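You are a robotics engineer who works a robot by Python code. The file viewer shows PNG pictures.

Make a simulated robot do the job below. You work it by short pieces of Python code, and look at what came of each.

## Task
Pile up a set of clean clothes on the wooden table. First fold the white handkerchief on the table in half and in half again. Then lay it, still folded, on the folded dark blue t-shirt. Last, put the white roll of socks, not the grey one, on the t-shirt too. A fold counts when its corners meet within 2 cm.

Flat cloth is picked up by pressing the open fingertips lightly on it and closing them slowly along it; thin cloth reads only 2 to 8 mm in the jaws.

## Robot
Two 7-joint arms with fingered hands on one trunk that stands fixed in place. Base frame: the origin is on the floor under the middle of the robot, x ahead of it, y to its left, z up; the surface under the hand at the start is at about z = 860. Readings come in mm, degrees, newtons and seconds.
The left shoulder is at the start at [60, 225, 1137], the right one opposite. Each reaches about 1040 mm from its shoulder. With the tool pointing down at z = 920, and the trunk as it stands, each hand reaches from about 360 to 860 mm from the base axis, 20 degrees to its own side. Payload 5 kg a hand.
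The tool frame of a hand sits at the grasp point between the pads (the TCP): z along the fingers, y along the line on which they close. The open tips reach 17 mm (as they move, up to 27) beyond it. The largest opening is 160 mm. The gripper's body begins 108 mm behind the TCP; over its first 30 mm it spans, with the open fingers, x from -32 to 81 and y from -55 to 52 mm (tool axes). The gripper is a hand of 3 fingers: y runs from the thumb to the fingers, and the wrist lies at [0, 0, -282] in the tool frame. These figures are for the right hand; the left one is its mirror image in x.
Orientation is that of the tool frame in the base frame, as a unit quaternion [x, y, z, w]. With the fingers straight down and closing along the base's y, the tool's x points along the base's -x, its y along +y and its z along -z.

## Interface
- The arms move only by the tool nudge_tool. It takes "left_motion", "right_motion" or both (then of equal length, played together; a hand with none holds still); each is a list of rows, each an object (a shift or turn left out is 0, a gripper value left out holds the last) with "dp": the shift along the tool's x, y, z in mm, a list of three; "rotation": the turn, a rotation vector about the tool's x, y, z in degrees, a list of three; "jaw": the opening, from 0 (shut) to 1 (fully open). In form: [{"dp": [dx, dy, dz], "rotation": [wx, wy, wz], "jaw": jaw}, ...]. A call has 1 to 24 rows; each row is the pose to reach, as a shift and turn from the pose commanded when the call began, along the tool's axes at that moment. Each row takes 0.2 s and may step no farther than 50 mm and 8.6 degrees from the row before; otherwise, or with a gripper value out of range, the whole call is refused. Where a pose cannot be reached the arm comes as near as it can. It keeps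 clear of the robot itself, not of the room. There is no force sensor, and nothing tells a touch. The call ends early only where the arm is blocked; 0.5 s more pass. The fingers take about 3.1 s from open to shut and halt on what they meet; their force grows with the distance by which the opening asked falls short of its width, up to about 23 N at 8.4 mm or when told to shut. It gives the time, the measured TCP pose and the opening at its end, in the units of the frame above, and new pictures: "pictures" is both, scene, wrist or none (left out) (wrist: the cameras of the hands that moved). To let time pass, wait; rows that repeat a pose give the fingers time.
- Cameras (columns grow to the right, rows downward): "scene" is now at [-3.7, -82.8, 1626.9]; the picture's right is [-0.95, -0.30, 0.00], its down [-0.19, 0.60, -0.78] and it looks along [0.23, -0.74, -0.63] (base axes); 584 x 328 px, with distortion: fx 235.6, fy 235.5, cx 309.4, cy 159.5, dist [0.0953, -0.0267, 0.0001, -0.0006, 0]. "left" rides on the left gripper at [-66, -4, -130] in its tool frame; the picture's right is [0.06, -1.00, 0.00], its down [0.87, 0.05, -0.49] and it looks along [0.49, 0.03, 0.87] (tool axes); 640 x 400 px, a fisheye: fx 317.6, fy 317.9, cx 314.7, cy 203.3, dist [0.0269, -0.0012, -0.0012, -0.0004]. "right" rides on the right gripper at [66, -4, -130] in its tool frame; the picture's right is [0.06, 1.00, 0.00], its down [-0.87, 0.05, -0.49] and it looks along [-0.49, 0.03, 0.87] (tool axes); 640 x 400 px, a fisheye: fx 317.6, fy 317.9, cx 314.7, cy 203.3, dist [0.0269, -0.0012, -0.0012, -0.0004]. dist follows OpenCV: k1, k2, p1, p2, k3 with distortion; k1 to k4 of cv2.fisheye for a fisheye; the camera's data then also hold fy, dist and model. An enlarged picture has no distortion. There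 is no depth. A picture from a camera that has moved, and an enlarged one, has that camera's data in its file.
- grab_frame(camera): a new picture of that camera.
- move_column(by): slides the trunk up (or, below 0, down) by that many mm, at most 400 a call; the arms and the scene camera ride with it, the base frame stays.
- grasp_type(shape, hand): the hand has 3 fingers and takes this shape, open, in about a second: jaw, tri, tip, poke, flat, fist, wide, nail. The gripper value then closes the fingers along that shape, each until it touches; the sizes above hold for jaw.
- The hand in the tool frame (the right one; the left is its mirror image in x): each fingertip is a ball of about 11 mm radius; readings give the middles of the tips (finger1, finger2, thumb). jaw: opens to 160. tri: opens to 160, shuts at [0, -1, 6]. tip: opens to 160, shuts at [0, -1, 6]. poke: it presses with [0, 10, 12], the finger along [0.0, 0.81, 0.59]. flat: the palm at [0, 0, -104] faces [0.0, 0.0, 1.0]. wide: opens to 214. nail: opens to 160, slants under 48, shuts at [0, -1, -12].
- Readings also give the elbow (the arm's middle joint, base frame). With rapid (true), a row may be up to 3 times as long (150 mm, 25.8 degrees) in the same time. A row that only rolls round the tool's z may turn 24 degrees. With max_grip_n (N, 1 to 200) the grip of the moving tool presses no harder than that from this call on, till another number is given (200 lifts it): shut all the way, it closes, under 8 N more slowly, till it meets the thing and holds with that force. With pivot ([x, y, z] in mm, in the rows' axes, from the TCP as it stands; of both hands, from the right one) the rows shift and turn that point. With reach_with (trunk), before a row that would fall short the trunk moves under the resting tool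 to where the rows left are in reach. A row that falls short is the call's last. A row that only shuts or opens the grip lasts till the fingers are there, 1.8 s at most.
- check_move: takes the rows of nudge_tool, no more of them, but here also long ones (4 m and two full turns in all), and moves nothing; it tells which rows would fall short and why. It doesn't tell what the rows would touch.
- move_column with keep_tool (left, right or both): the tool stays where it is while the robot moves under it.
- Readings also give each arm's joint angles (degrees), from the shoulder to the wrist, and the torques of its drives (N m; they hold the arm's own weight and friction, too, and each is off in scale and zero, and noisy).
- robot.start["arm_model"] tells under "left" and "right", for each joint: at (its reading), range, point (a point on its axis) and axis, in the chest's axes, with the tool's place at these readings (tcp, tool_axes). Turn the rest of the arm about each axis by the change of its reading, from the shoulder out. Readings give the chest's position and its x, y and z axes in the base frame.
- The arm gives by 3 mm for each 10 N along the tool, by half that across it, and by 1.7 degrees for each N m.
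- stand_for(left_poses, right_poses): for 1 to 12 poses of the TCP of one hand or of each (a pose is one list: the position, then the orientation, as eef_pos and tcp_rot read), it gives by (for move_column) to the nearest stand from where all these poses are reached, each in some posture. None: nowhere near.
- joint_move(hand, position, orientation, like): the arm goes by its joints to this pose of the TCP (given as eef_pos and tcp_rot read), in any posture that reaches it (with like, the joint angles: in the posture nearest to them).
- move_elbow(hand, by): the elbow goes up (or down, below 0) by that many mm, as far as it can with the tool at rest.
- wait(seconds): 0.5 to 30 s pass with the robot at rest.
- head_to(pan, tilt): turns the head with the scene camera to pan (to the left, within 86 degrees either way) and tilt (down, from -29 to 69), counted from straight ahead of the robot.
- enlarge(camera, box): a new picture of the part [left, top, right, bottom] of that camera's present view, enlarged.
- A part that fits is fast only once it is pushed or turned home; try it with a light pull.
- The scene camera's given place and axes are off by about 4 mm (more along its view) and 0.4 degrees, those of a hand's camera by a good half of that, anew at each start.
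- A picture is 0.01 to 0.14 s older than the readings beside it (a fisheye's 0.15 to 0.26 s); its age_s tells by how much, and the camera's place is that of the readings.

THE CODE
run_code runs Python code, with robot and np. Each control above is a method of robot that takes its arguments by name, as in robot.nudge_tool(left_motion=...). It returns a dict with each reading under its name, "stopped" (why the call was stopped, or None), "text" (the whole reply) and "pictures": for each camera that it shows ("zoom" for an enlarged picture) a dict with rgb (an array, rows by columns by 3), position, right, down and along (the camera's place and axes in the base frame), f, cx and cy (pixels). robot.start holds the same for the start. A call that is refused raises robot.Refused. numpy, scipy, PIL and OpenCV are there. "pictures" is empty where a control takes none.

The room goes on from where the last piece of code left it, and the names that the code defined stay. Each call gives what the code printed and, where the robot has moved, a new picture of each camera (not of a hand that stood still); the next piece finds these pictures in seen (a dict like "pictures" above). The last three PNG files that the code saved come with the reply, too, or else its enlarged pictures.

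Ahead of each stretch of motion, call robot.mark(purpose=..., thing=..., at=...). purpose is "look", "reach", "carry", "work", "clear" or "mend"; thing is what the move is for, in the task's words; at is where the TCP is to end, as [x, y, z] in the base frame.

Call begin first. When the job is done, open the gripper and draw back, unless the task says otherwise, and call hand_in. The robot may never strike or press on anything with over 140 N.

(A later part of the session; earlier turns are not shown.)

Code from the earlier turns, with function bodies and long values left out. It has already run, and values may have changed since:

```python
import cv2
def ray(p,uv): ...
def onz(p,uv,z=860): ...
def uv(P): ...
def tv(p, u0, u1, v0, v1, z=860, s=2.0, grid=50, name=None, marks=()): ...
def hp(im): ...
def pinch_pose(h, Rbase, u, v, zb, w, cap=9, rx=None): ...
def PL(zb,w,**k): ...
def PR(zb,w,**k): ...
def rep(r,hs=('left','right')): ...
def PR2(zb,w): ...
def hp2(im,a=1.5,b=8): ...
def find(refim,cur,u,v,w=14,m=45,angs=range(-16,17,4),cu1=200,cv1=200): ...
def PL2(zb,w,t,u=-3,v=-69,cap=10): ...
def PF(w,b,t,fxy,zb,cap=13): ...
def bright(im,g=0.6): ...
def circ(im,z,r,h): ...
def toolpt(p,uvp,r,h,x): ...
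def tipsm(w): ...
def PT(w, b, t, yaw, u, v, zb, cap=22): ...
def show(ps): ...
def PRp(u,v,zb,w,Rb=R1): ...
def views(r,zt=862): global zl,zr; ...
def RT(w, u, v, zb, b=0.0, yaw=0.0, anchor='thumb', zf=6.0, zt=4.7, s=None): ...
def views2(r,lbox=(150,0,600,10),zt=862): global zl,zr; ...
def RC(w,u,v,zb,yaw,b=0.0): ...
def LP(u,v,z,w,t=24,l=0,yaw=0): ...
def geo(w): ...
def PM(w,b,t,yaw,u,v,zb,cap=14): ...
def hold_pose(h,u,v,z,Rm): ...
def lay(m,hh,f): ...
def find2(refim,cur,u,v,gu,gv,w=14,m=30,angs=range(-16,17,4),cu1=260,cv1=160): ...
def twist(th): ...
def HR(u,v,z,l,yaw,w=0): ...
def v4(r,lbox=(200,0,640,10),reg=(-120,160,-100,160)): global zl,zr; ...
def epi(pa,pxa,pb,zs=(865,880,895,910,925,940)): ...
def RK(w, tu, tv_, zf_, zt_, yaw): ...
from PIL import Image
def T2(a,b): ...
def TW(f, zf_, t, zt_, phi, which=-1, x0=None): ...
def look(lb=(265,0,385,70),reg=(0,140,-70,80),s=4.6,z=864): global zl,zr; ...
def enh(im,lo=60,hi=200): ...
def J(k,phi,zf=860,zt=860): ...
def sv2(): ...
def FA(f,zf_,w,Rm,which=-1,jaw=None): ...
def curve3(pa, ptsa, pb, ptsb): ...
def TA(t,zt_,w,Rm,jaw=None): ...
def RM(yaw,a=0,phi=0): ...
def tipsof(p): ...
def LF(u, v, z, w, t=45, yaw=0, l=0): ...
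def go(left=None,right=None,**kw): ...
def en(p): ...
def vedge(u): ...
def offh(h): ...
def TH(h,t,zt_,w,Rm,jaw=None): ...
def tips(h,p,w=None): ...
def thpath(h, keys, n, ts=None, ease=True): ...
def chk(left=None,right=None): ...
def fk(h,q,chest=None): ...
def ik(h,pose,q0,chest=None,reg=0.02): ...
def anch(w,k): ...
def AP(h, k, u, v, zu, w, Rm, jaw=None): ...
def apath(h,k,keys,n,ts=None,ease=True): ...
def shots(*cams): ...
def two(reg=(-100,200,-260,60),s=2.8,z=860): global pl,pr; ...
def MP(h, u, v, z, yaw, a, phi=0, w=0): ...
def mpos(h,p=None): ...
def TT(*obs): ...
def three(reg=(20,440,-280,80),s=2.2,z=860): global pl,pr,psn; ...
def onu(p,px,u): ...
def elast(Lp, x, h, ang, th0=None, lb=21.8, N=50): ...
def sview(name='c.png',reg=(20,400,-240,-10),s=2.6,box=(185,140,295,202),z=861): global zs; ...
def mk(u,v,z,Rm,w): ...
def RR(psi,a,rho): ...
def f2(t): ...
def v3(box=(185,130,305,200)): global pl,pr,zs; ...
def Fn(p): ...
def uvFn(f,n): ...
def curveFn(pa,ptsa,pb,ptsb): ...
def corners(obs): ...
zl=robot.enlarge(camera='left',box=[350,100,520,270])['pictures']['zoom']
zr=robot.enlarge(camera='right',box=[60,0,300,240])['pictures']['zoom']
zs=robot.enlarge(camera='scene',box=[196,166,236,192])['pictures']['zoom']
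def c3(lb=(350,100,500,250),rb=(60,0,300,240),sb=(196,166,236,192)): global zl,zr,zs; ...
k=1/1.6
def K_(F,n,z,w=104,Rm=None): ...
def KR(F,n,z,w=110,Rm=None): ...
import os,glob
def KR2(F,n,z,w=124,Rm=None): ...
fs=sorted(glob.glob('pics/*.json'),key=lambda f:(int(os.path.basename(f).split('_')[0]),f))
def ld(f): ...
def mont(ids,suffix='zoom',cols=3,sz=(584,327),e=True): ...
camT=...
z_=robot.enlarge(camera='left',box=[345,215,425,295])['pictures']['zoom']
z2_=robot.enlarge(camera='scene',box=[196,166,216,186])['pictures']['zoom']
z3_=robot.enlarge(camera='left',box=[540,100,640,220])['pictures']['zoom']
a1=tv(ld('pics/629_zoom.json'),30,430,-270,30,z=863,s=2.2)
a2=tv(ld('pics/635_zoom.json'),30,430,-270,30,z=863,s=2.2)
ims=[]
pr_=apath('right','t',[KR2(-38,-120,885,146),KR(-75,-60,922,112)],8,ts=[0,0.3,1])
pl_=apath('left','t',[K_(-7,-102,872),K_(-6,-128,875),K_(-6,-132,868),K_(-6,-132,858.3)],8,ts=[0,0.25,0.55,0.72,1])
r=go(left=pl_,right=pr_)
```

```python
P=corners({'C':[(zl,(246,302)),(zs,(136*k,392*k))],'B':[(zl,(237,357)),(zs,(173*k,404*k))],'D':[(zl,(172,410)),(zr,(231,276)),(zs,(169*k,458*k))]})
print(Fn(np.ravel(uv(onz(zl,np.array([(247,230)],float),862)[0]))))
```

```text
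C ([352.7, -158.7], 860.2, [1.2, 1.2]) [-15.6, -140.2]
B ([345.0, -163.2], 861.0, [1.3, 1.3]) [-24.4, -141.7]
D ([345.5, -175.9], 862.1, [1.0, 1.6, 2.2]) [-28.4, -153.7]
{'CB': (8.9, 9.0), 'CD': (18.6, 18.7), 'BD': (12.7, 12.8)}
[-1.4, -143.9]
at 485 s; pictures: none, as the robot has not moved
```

```python
Rr2=RM(-105,-3,13)
robot.mark(purpose='work',thing='white handkerchief',at=list(map(float,AP('right','t',*KR2(-22,-150,858.8,152))[0])))
pr_=apath('right','t',[KR2(-42,-138,890,146),KR2(-34,-150,874,152),KR2(-34,-150,858.6,152)],12,ts=[0,0.5,0.75,1])
t_=tips('right',pr_[-1]);print(t_,[Fn(x[:2]) for x in t_])
chk(right=pr_)
r=go(right=pr_);rep(r,['left','right'])
c3(lb=(350,150,500,300),rb=(60,80,260,280))
```

```text
right max step 14.5 1.2
[[ 308.1   -2.9  869.8]
 [ 279.8  -10.1  863.1]
 [ 339.  -174.4  858.6]] [[-2.5, 21.4], [-31.6, 24.6], [-34.0, -150.0]]
every row is in reach
right fingertips at the last pose, as now bent (base frame): [[712.0, -366.0, 881.0], [687.0, -381.0, 873.0], [634.0, -253.0, 871.0]]
right err [ 1.6 -0.4  3.6] [ 0.3  0.1 -0.2] width 151.6
left tipbottom [809.6 813.6 861.8] uv [[422.0, -244.5], [394.7, -257.8], [357.8, -145.4]] tool [[-15.3, 63.5, 6.5], [15.3, 62.0, 6.5], [-0.1, -64.8, 5.1]] tq [-7.21, -24.63, 8.46, -1.15, -0.1, -0.18, -0.04]
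right tipbottom [872.8 864.  862.3] uv [[308.8, -2.4], [280.6, -10.8], [340.0, -173.7]] tool [[15.3, 86.3, 5.8], [-15.3, 85.2, 7.7], [0.4, -87.5, 4.8]] tq [-10.22, -14.29, -0.25, -6.48, -0.4, 0.13, -0.01]
at 488 s; pictures: scene, right, a.png, b.png, c.png
```

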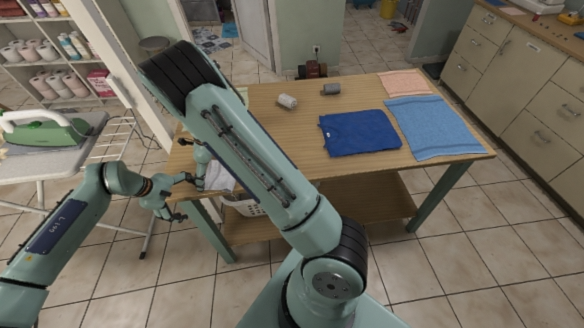

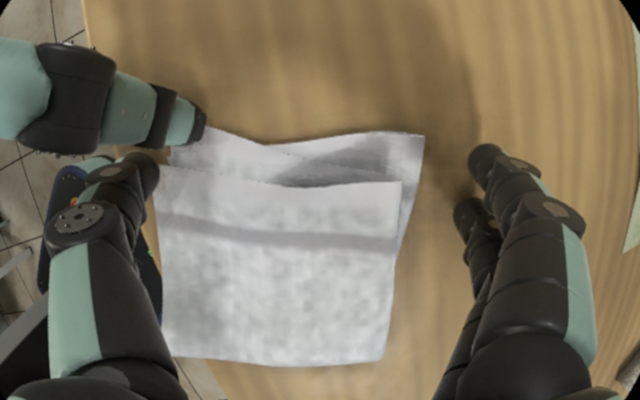

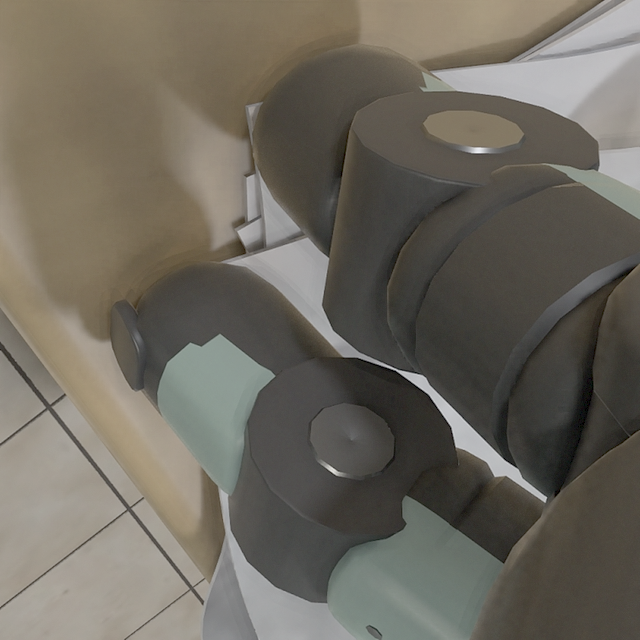

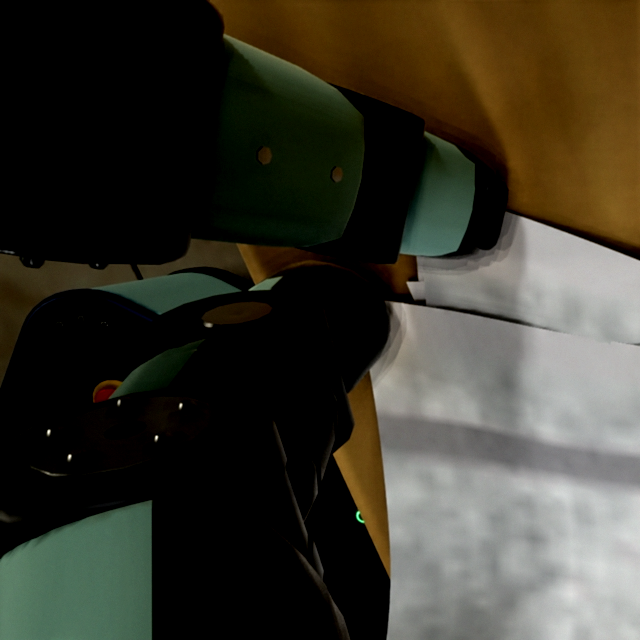

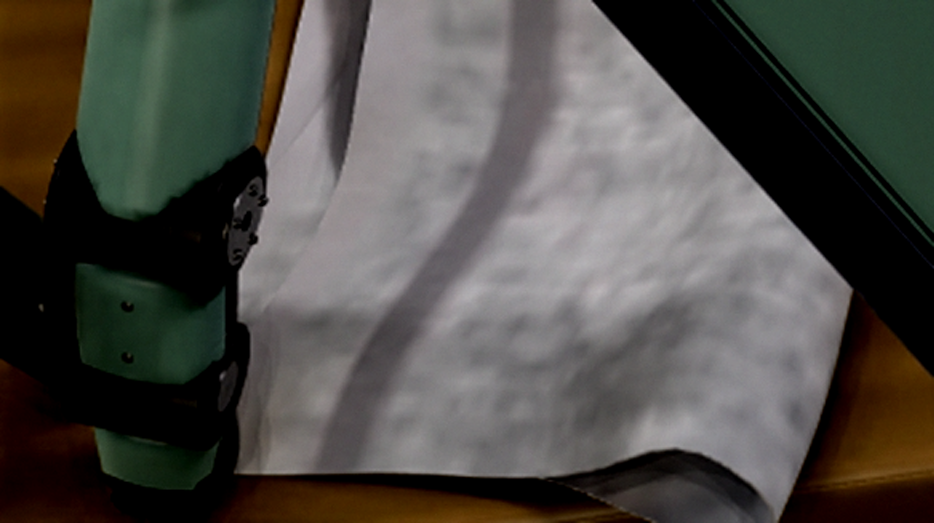

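```python
pr_=apath('right','t',[KR2(-24,-150.5,859.3,152)],7)
r=go(right=pr_);rep(r,['left','right'])
c3(lb=(350,150,500,300),rb=(60,80,260,280),sb=(196,168,236,194))
```

```text
right max step 1.8 0.0
right err [-0.1 -0.2  1.1] [0.6 0.3 0.1] width 152.9
left tipbottom [809.4 813.4 861.3] uv [[421.9, -244.4], [394.5, -257.6], [357.5, -145.1]] tool [[-15.3, 63.5, 6.5], [15.3, 62.0, 6.5], [-0.1, -64.8, 5.1]] tq [-7.51, -24.17, 7.79, -1.97, -0.06, 0.01, -0.11]
right tipbottom [870.5 861.7 861. ] uv [[317.6, -0.7], [289.4, -9.0], [348.1, -172.2]] tool [[15.3, 86.3, 5.8], [-15.3, 85.2, 7.7], [0.4, -87.5, 4.8]] tq [-10.83, -14.16, 0.21, -6.41, 0.08, -0.03, 0.21]
at 490 s; pictures: scene, right, a.png, b.png, c.png
```

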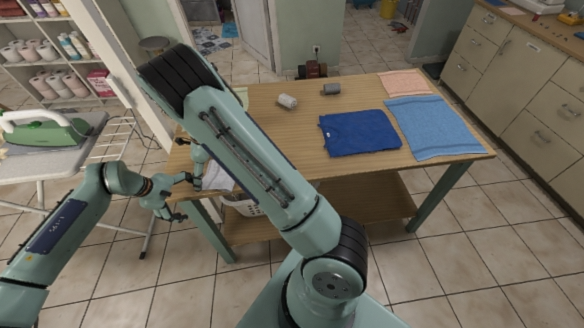

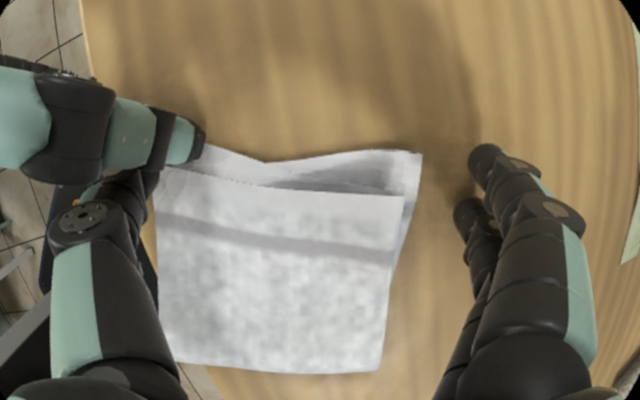

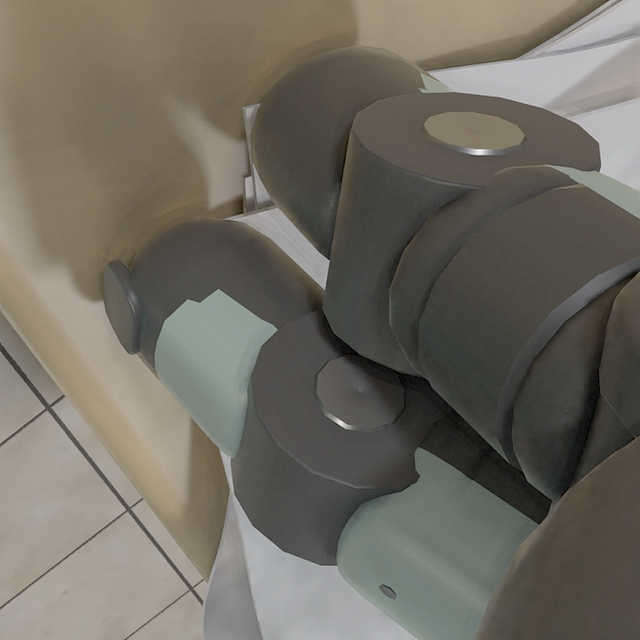

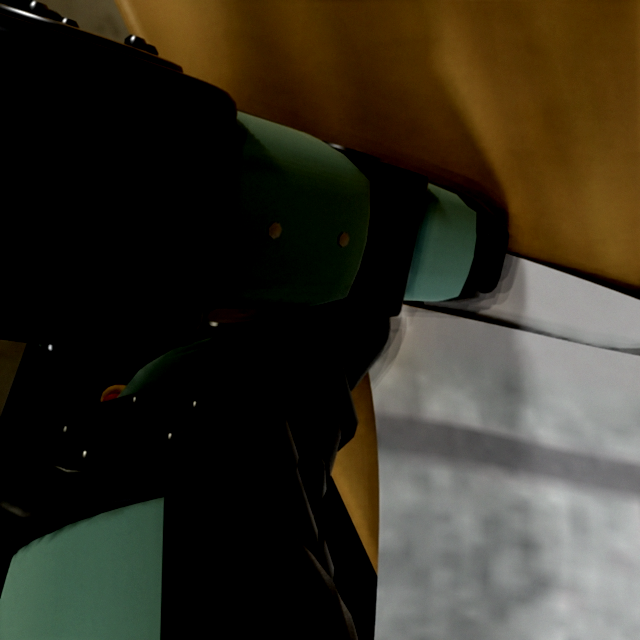

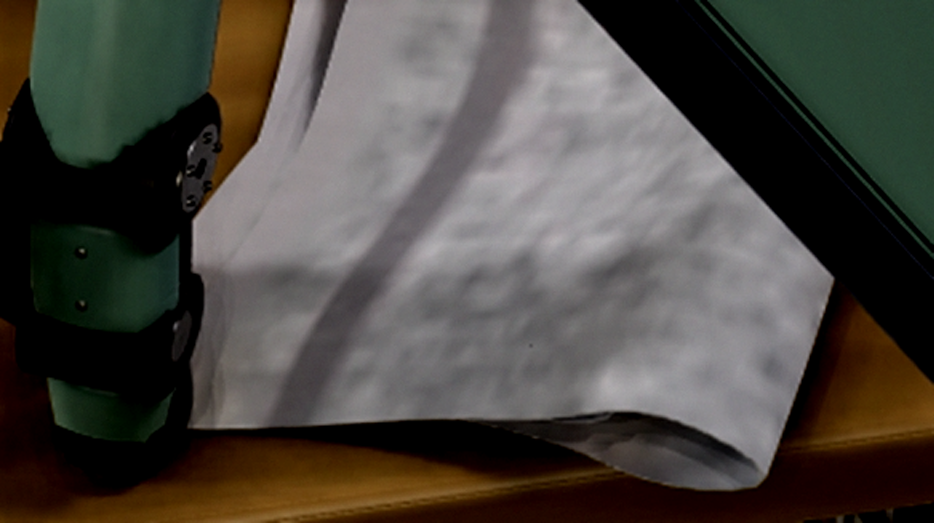

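```python
pr_=apath('right','t',[KR2(-19.5,-152,859.0,152)],5)
pl_=apath('left','t',[K_(-7.5,-130.5,858.5)],5)
r=go(left=pl_,right=pr_);rep(r,['left','right'])
c3(lb=(350,150,500,300),rb=(60,80,260,280),sb=(196,168,236,194))
```

```text
right max step 1.2 0.0
left max step 0.5 0.0
left err [-1.4  0.   3.4] [-0.5 -0.2  0.3] width 103.4
right err [ 0.6 -0.2  2.5] [0.6 0.3 0.1] width 151.4
left tipbottom [809.6 813.6 861.1] uv [[420.8, -244.5], [393.4, -257.7], [357.5, -147.1]] tool [[-15.3, 63.5, 6.5], [15.3, 62.0, 6.5], [-0.2, -62.7, 4.9]] tq [-8.29, -21.99, 7.58, -1.09, 0.01, -0.13, -0.14]
right tipbottom [871.6 862.8 861.2] uv [[322.9, 0.0], [294.7, -8.3], [353.0, -171.1]] tool [[15.3, 86.3, 5.8], [-15.3, 85.2, 7.7], [0.0, -87.1, 5.7]] tq [-10.59, -15.14, 0.07, -6.73, -0.11, 0.11, 0.07]
at 491 s; pictures: scene, right, a.png, b.png, c.png
```

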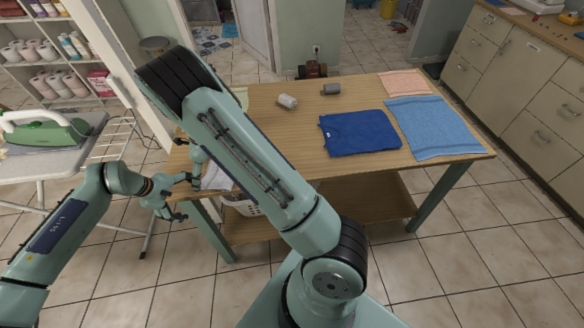

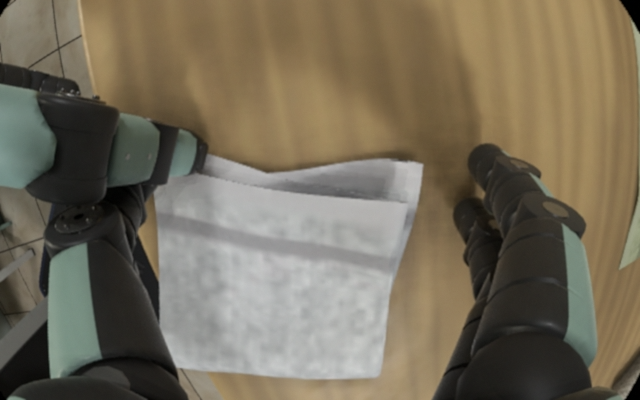

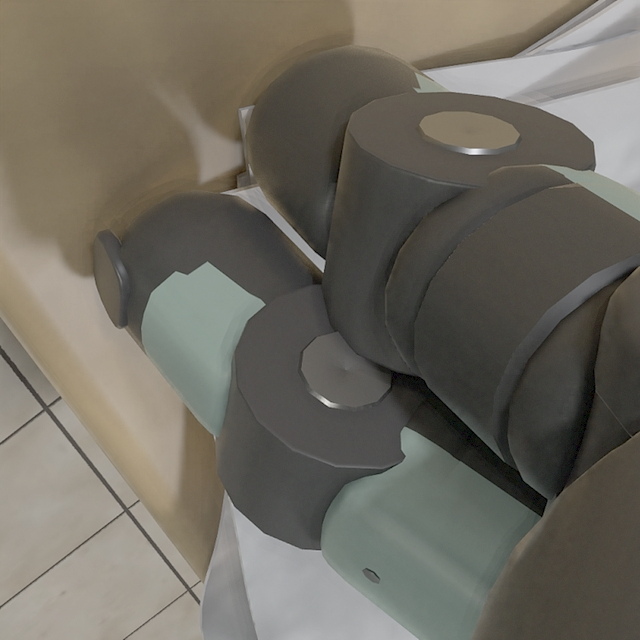

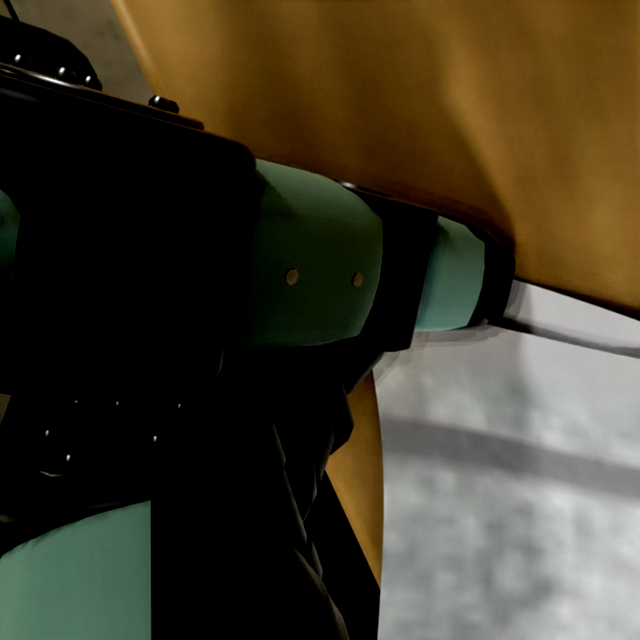

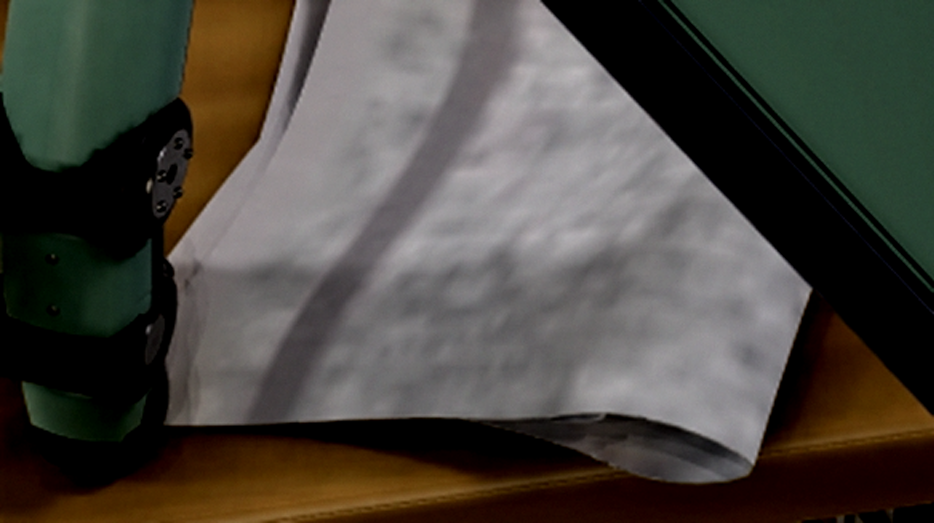

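```python
robot.mark(purpose='clear',thing='white handkerchief',at=list(map(float,AP('left','t',*K_(8,-112,882))[0])))
pl_=apath('left','t',[K_(-6,-129.5,870),K_(8,-112,882)],6,ts=[0,0.45,1])
r=go(left=pl_);rep(r,['left','right'])
c3(lb=(320,150,470,300),rb=(60,80,260,280),sb=(196,168,236,194))
```

```text
left max step 9.5 0.0
left err [-0.8  1.8  1.9] [-0.1  0.1  0.2] width 103.4
left tipbottom [832.  836.1 883.6] uv [[430.6, -222.8], [403.3, -236.0], [366.6, -125.0]] tool [[-15.3, 63.5, 6.5], [15.3, 62.0, 6.5], [0.3, -63.3, 4.2]] tq [-8.33, -28.24, 9.44, -1.83, 0.21, -0.47, -0.08]
right tipbottom [871.5 862.7 862.2] uv [[322.7, 0.1], [294.5, -8.3], [353.6, -172.0]] tool [[15.3, 86.3, 5.8], [-15.3, 85.2, 7.7], [0.1, -88.2, 4.2]] tq [-10.97, -14.61, -0.96, -6.4, -0.32, 0.31, 0.06]
at 493 s; pictures: scene, left, a.png, b.png, c.png
```

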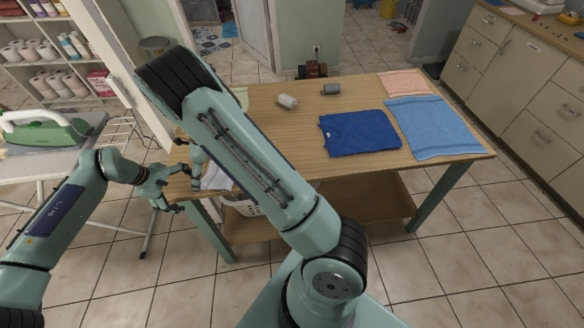

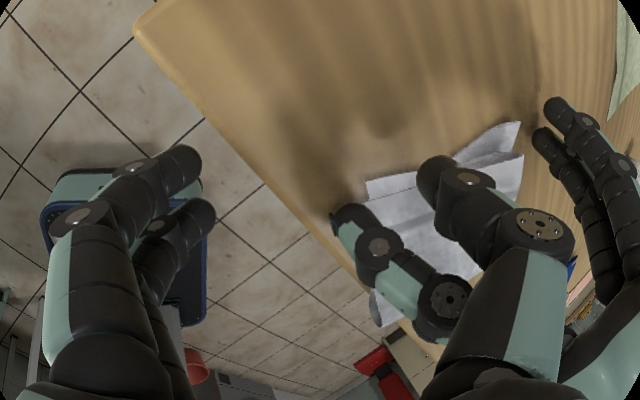

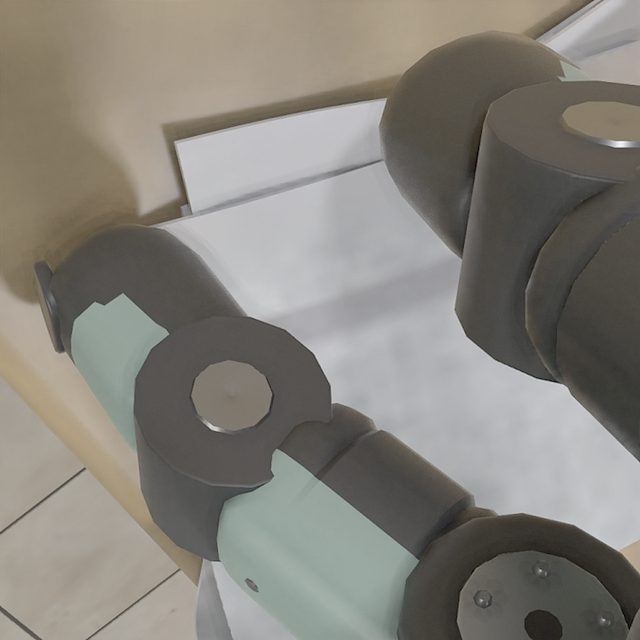

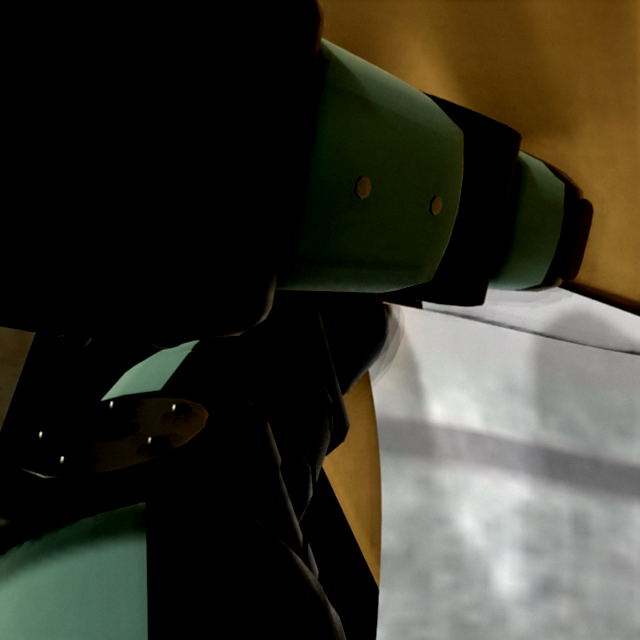

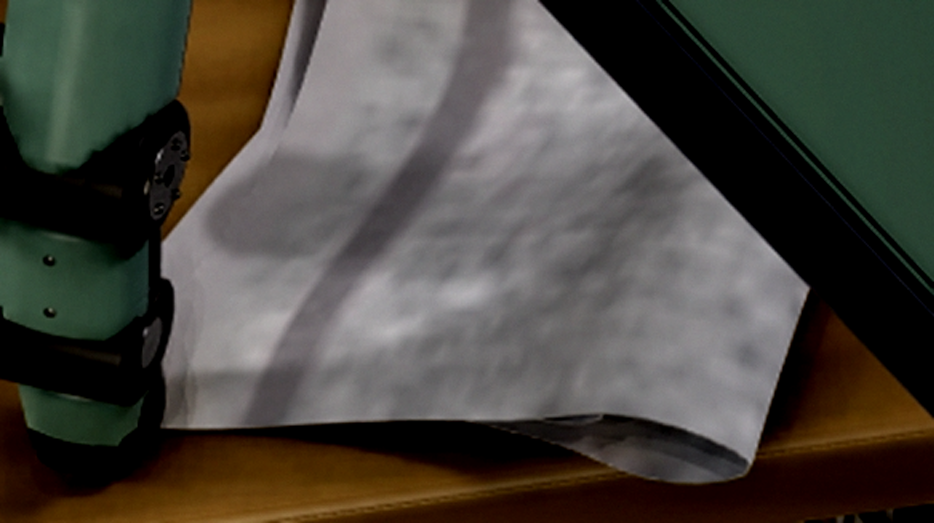

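```python
def at(p,px,z):
    return Fn(np.ravel(uv(onz(p,np.array([px],float),z)[0])))
print('A',at(zl,(174,141),864),at(zl,(174,141),866))
print('C',at(zl,(180,206),861))
print('Dhem',at(zl,(152,225),863),at(zl,(190,214),866),at(zl,(380,160),868))
```

```text
A [-0.1, -139.7] [1.5, -140.8]
C [-14.6, -137.8]
Dhem [-14.3, -143.7] [-12.3, -138.9] [-14.3, -107.3]
at 493 s; pictures: none, as the robot has not moved
```

```python
robot.mark(purpose='work',thing='white handkerchief',at=list(map(float,AP('right','t',*KR2(-20,-143.5,859.6,152))[0])))
pr_=apath('right','t',[KR2(-20,-143.5,859.6,152)],6)
r=go(right=pr_);rep(r,['left','right'])
c3(lb=(320,150,470,300),rb=(60,80,260,280),sb=(196,168,236,194))
```

```text
right max step 1.7 0.0
right err [0.8 0.2 1.3] [ 0.4  0.2 -0.1] width 151.8
left tipbottom [831.8 835.9 883.4] uv [[430.8, -222.7], [403.4, -235.9], [366.8, -124.8]] tool [[-15.3, 63.5, 6.5], [15.3, 62.0, 6.5], [0.3, -63.3, 4.2]] tq [-8.67, -25.86, 8.93, -1.48, 0.18, -0.41, -0.19]
right tipbottom [871.3 862.6 860.8] uv [[319.7, 7.6], [291.5, -0.7], [350.5, -163.4]] tool [[15.3, 86.3, 5.8], [-15.3, 85.2, 7.7], [0.4, -87.1, 5.2]] tq [-10.85, -14.83, -0.97, -6.71, -0.12, -0.33, 0.16]
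at 495 s; pictures: scene, right, a.png, b.png, c.png
```

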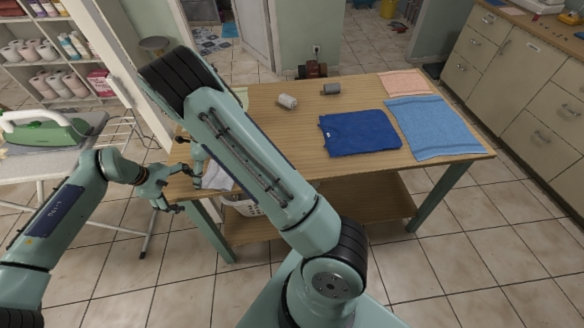

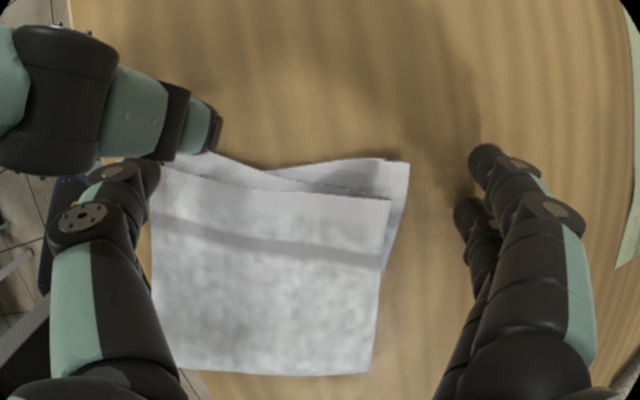

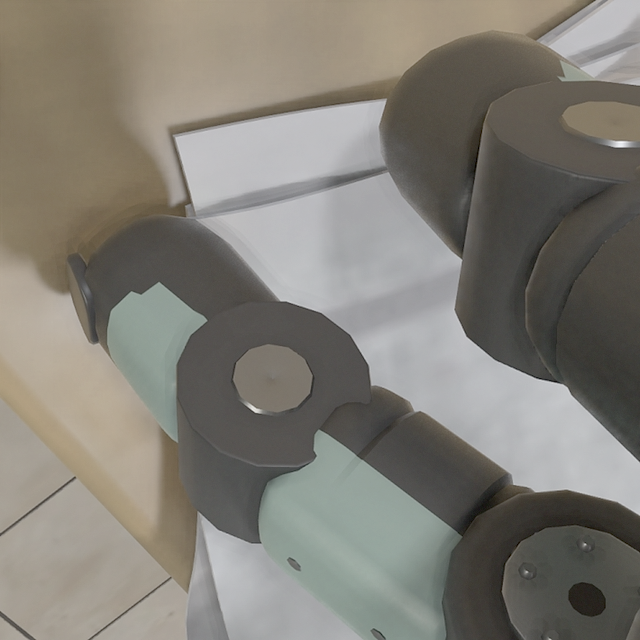

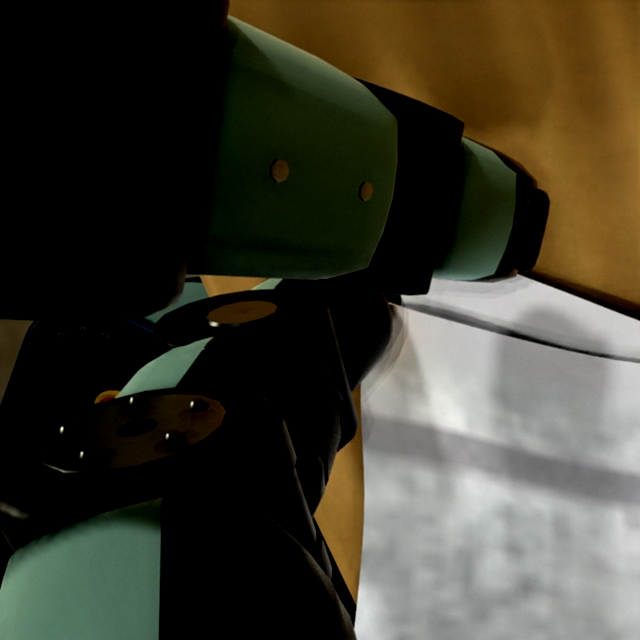

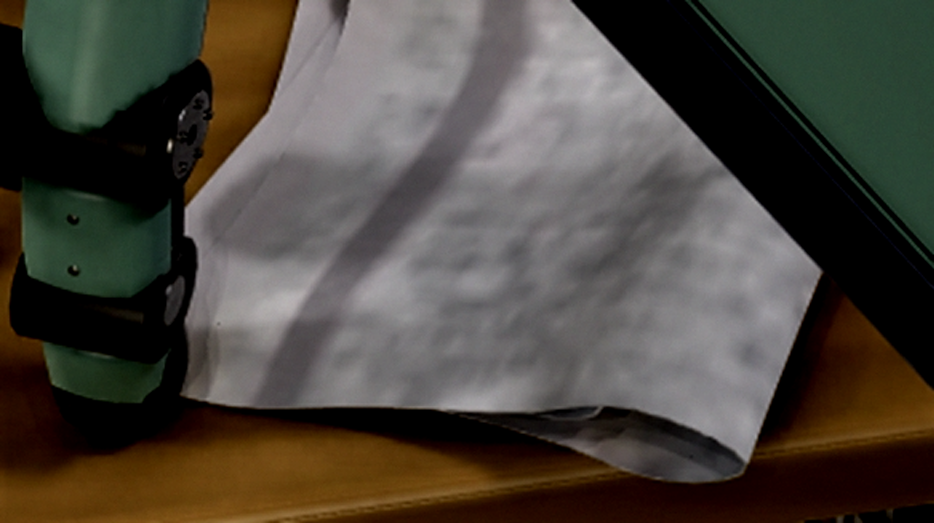

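```python
pr_=apath('right','t',[KR2(-20.5,-140,860.3,152),KR2(-21,-139,872,152),KR(-75,-60,922,112)],14,ts=[0,0.25,0.5,1])
r=go(right=pr_);rep(r,['left','right'])
c3(lb=(320,130,470,280),rb=(60,0,300,240),sb=(196,168,236,194))
```

```text
right max step 16.9 1.0
right err [0.  0.1 1.6] [ 0.1 -0.1  0.1] width 115.2
left tipbottom [831.8 835.9 883.4] uv [[430.9, -222.7], [403.5, -236.0], [366.8, -124.9]] tool [[-15.3, 63.5, 6.5], [15.3, 62.0, 6.5], [0.3, -63.3, 4.2]] tq [-9.06, -27.06, 9.28, -2.65, 0.22, -0.28, -0.23]
right tipbottom [923.4 920.3 923.4] uv [[248.3, 28.6], [219.4, 20.5], [269.3, -108.4]] tool [[14.9, 67.4, 6.6], [-15.2, 66.9, 5.4], [0.2, -70.5, 4.7]] tq [-11.3, -15.08, -1.76, -7.35, 0.06, 0.02, 0.14]
at 498 s; pictures: scene, right, a.png, b.png, c.png
```

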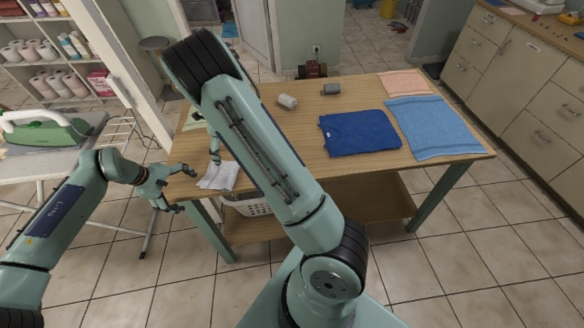

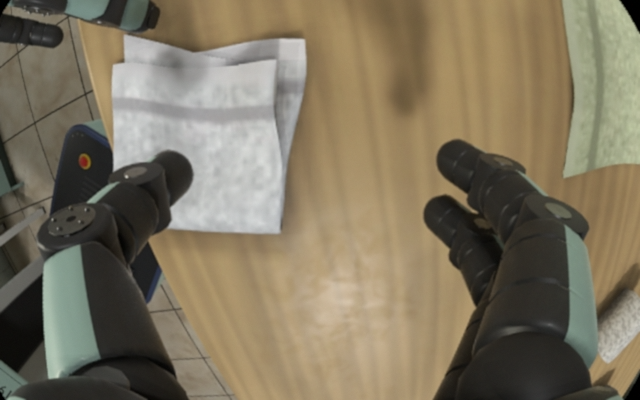

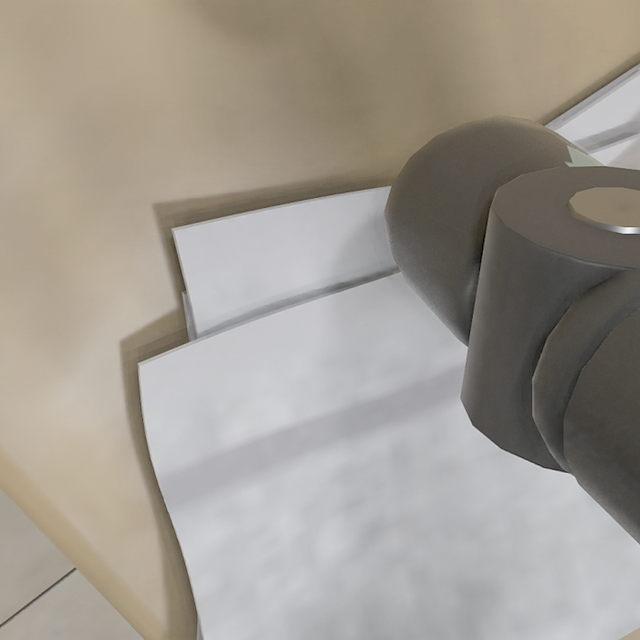

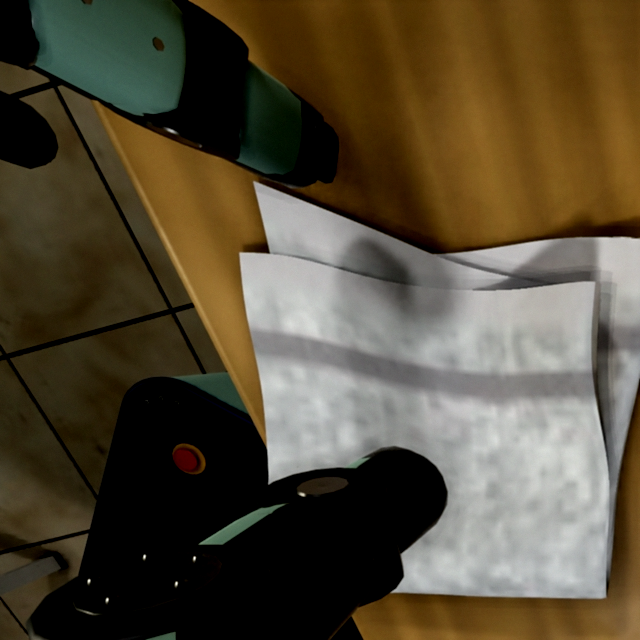

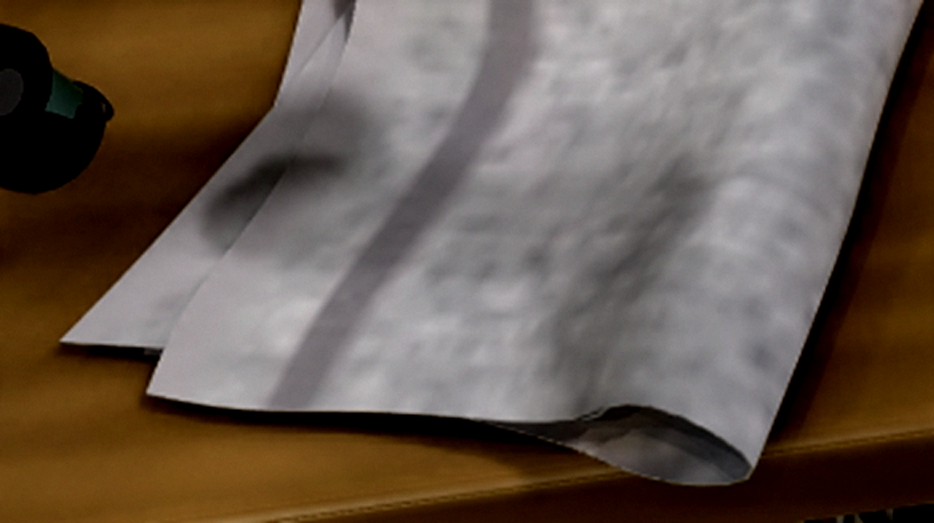

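```python
P=corners({'A':[(zl,(172,228)),(zr,(252,181)),(zs,(60*k,342*k))],'C':[(zl,(182,291)),(zs,(143*k,352*k))],'D':[(zl,(138,363)),(zr,(239,252)),(zs,(146*k,394*k))]})
```

```text
A ([367.9, -154.2], 865.8, [0.2, 1.3, 1.2]) [0.2, -141.3]
C ([352.5, -156.3], 861.9, [0.3, 0.3]) [-15.0, -137.8]
D ([350.0, -168.2], 865.5, [0.1, 1.1, 1.1]) [-21.5, -148.1]
{'AC': (15.5, 16.0), 'AD': (22.7, 22.7), 'CD': (12.2, 12.7)}
at 498 s; pictures: none, as the robot has not moved
```

```python
def mont2(names,cols=4,W_=480,H_=300):
    ims=[]
    for nm in names:
        im=np.array(Image.open(f'pics/{nm}.png').convert('RGB'));s_=min(W_/im.shape[1],H_/im.shape[0]);im=cv2.resize(im,None,fx=s_,fy=s_,interpolation=cv2.INTER_AREA)
        c_=np.zeros((H_,W_,3),np.uint8);c_[:im.shape[0],:im.shape[1]]=im[:H_,:W_];cv2.putText(c_,nm,(5,20),0,0.6,(255,255,0),2);ims.append(c_)
    while len(ims)%cols: ims.append(ims[0]*0)
    return np.vstack([np.hstack(ims[i:i+cols]) for i in range(0,len(ims),cols)])
names=[os.path.basename(f)[:-5] for f in fs if 580<=int(os.path.basename(f).split('_')[0])<=642 and 'scene' not in f]
print(names)
Image.fromarray(mont2(names[:16])).save('m1.png');Image.fromarray(mont2(names[16:32])).save('m2.png');Image.fromarray(mont2(names[32:])).save('m3.png')
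```

```text
['580_zoom', '581_zoom', '582_zoom', '584_zoom', '585_zoom', '586_zoom', '587_left', '587_right', '588_right', '590_zoom', '592_zoom', '593_left', '594_right', '595_left', '595_right', '596_zoom', '597_zoom', '598_zoom', '600_left', '600_right', '603_zoom', '604_left', '605_right', '606_left', '606_right', '607_zoom', '608_zoom', '609_zoom', '611_left', '612_right', '613_left', '613_right', '614_zoom', '616_left', '616_right', '619_left', '620_right', '621_left', '621_right', '623_left', '623_right', '625_left', '625_right', '627_left', '628_right', '629_zoom', '630_left', '630_right', '633_left', '634_right', '635_zoom', '636_left', '636_right', '638_left', '639_right', '640_zoom', '641_zoom', '642_left', '642_right']
at 498 s; pictures: m1.png, m2.png
```

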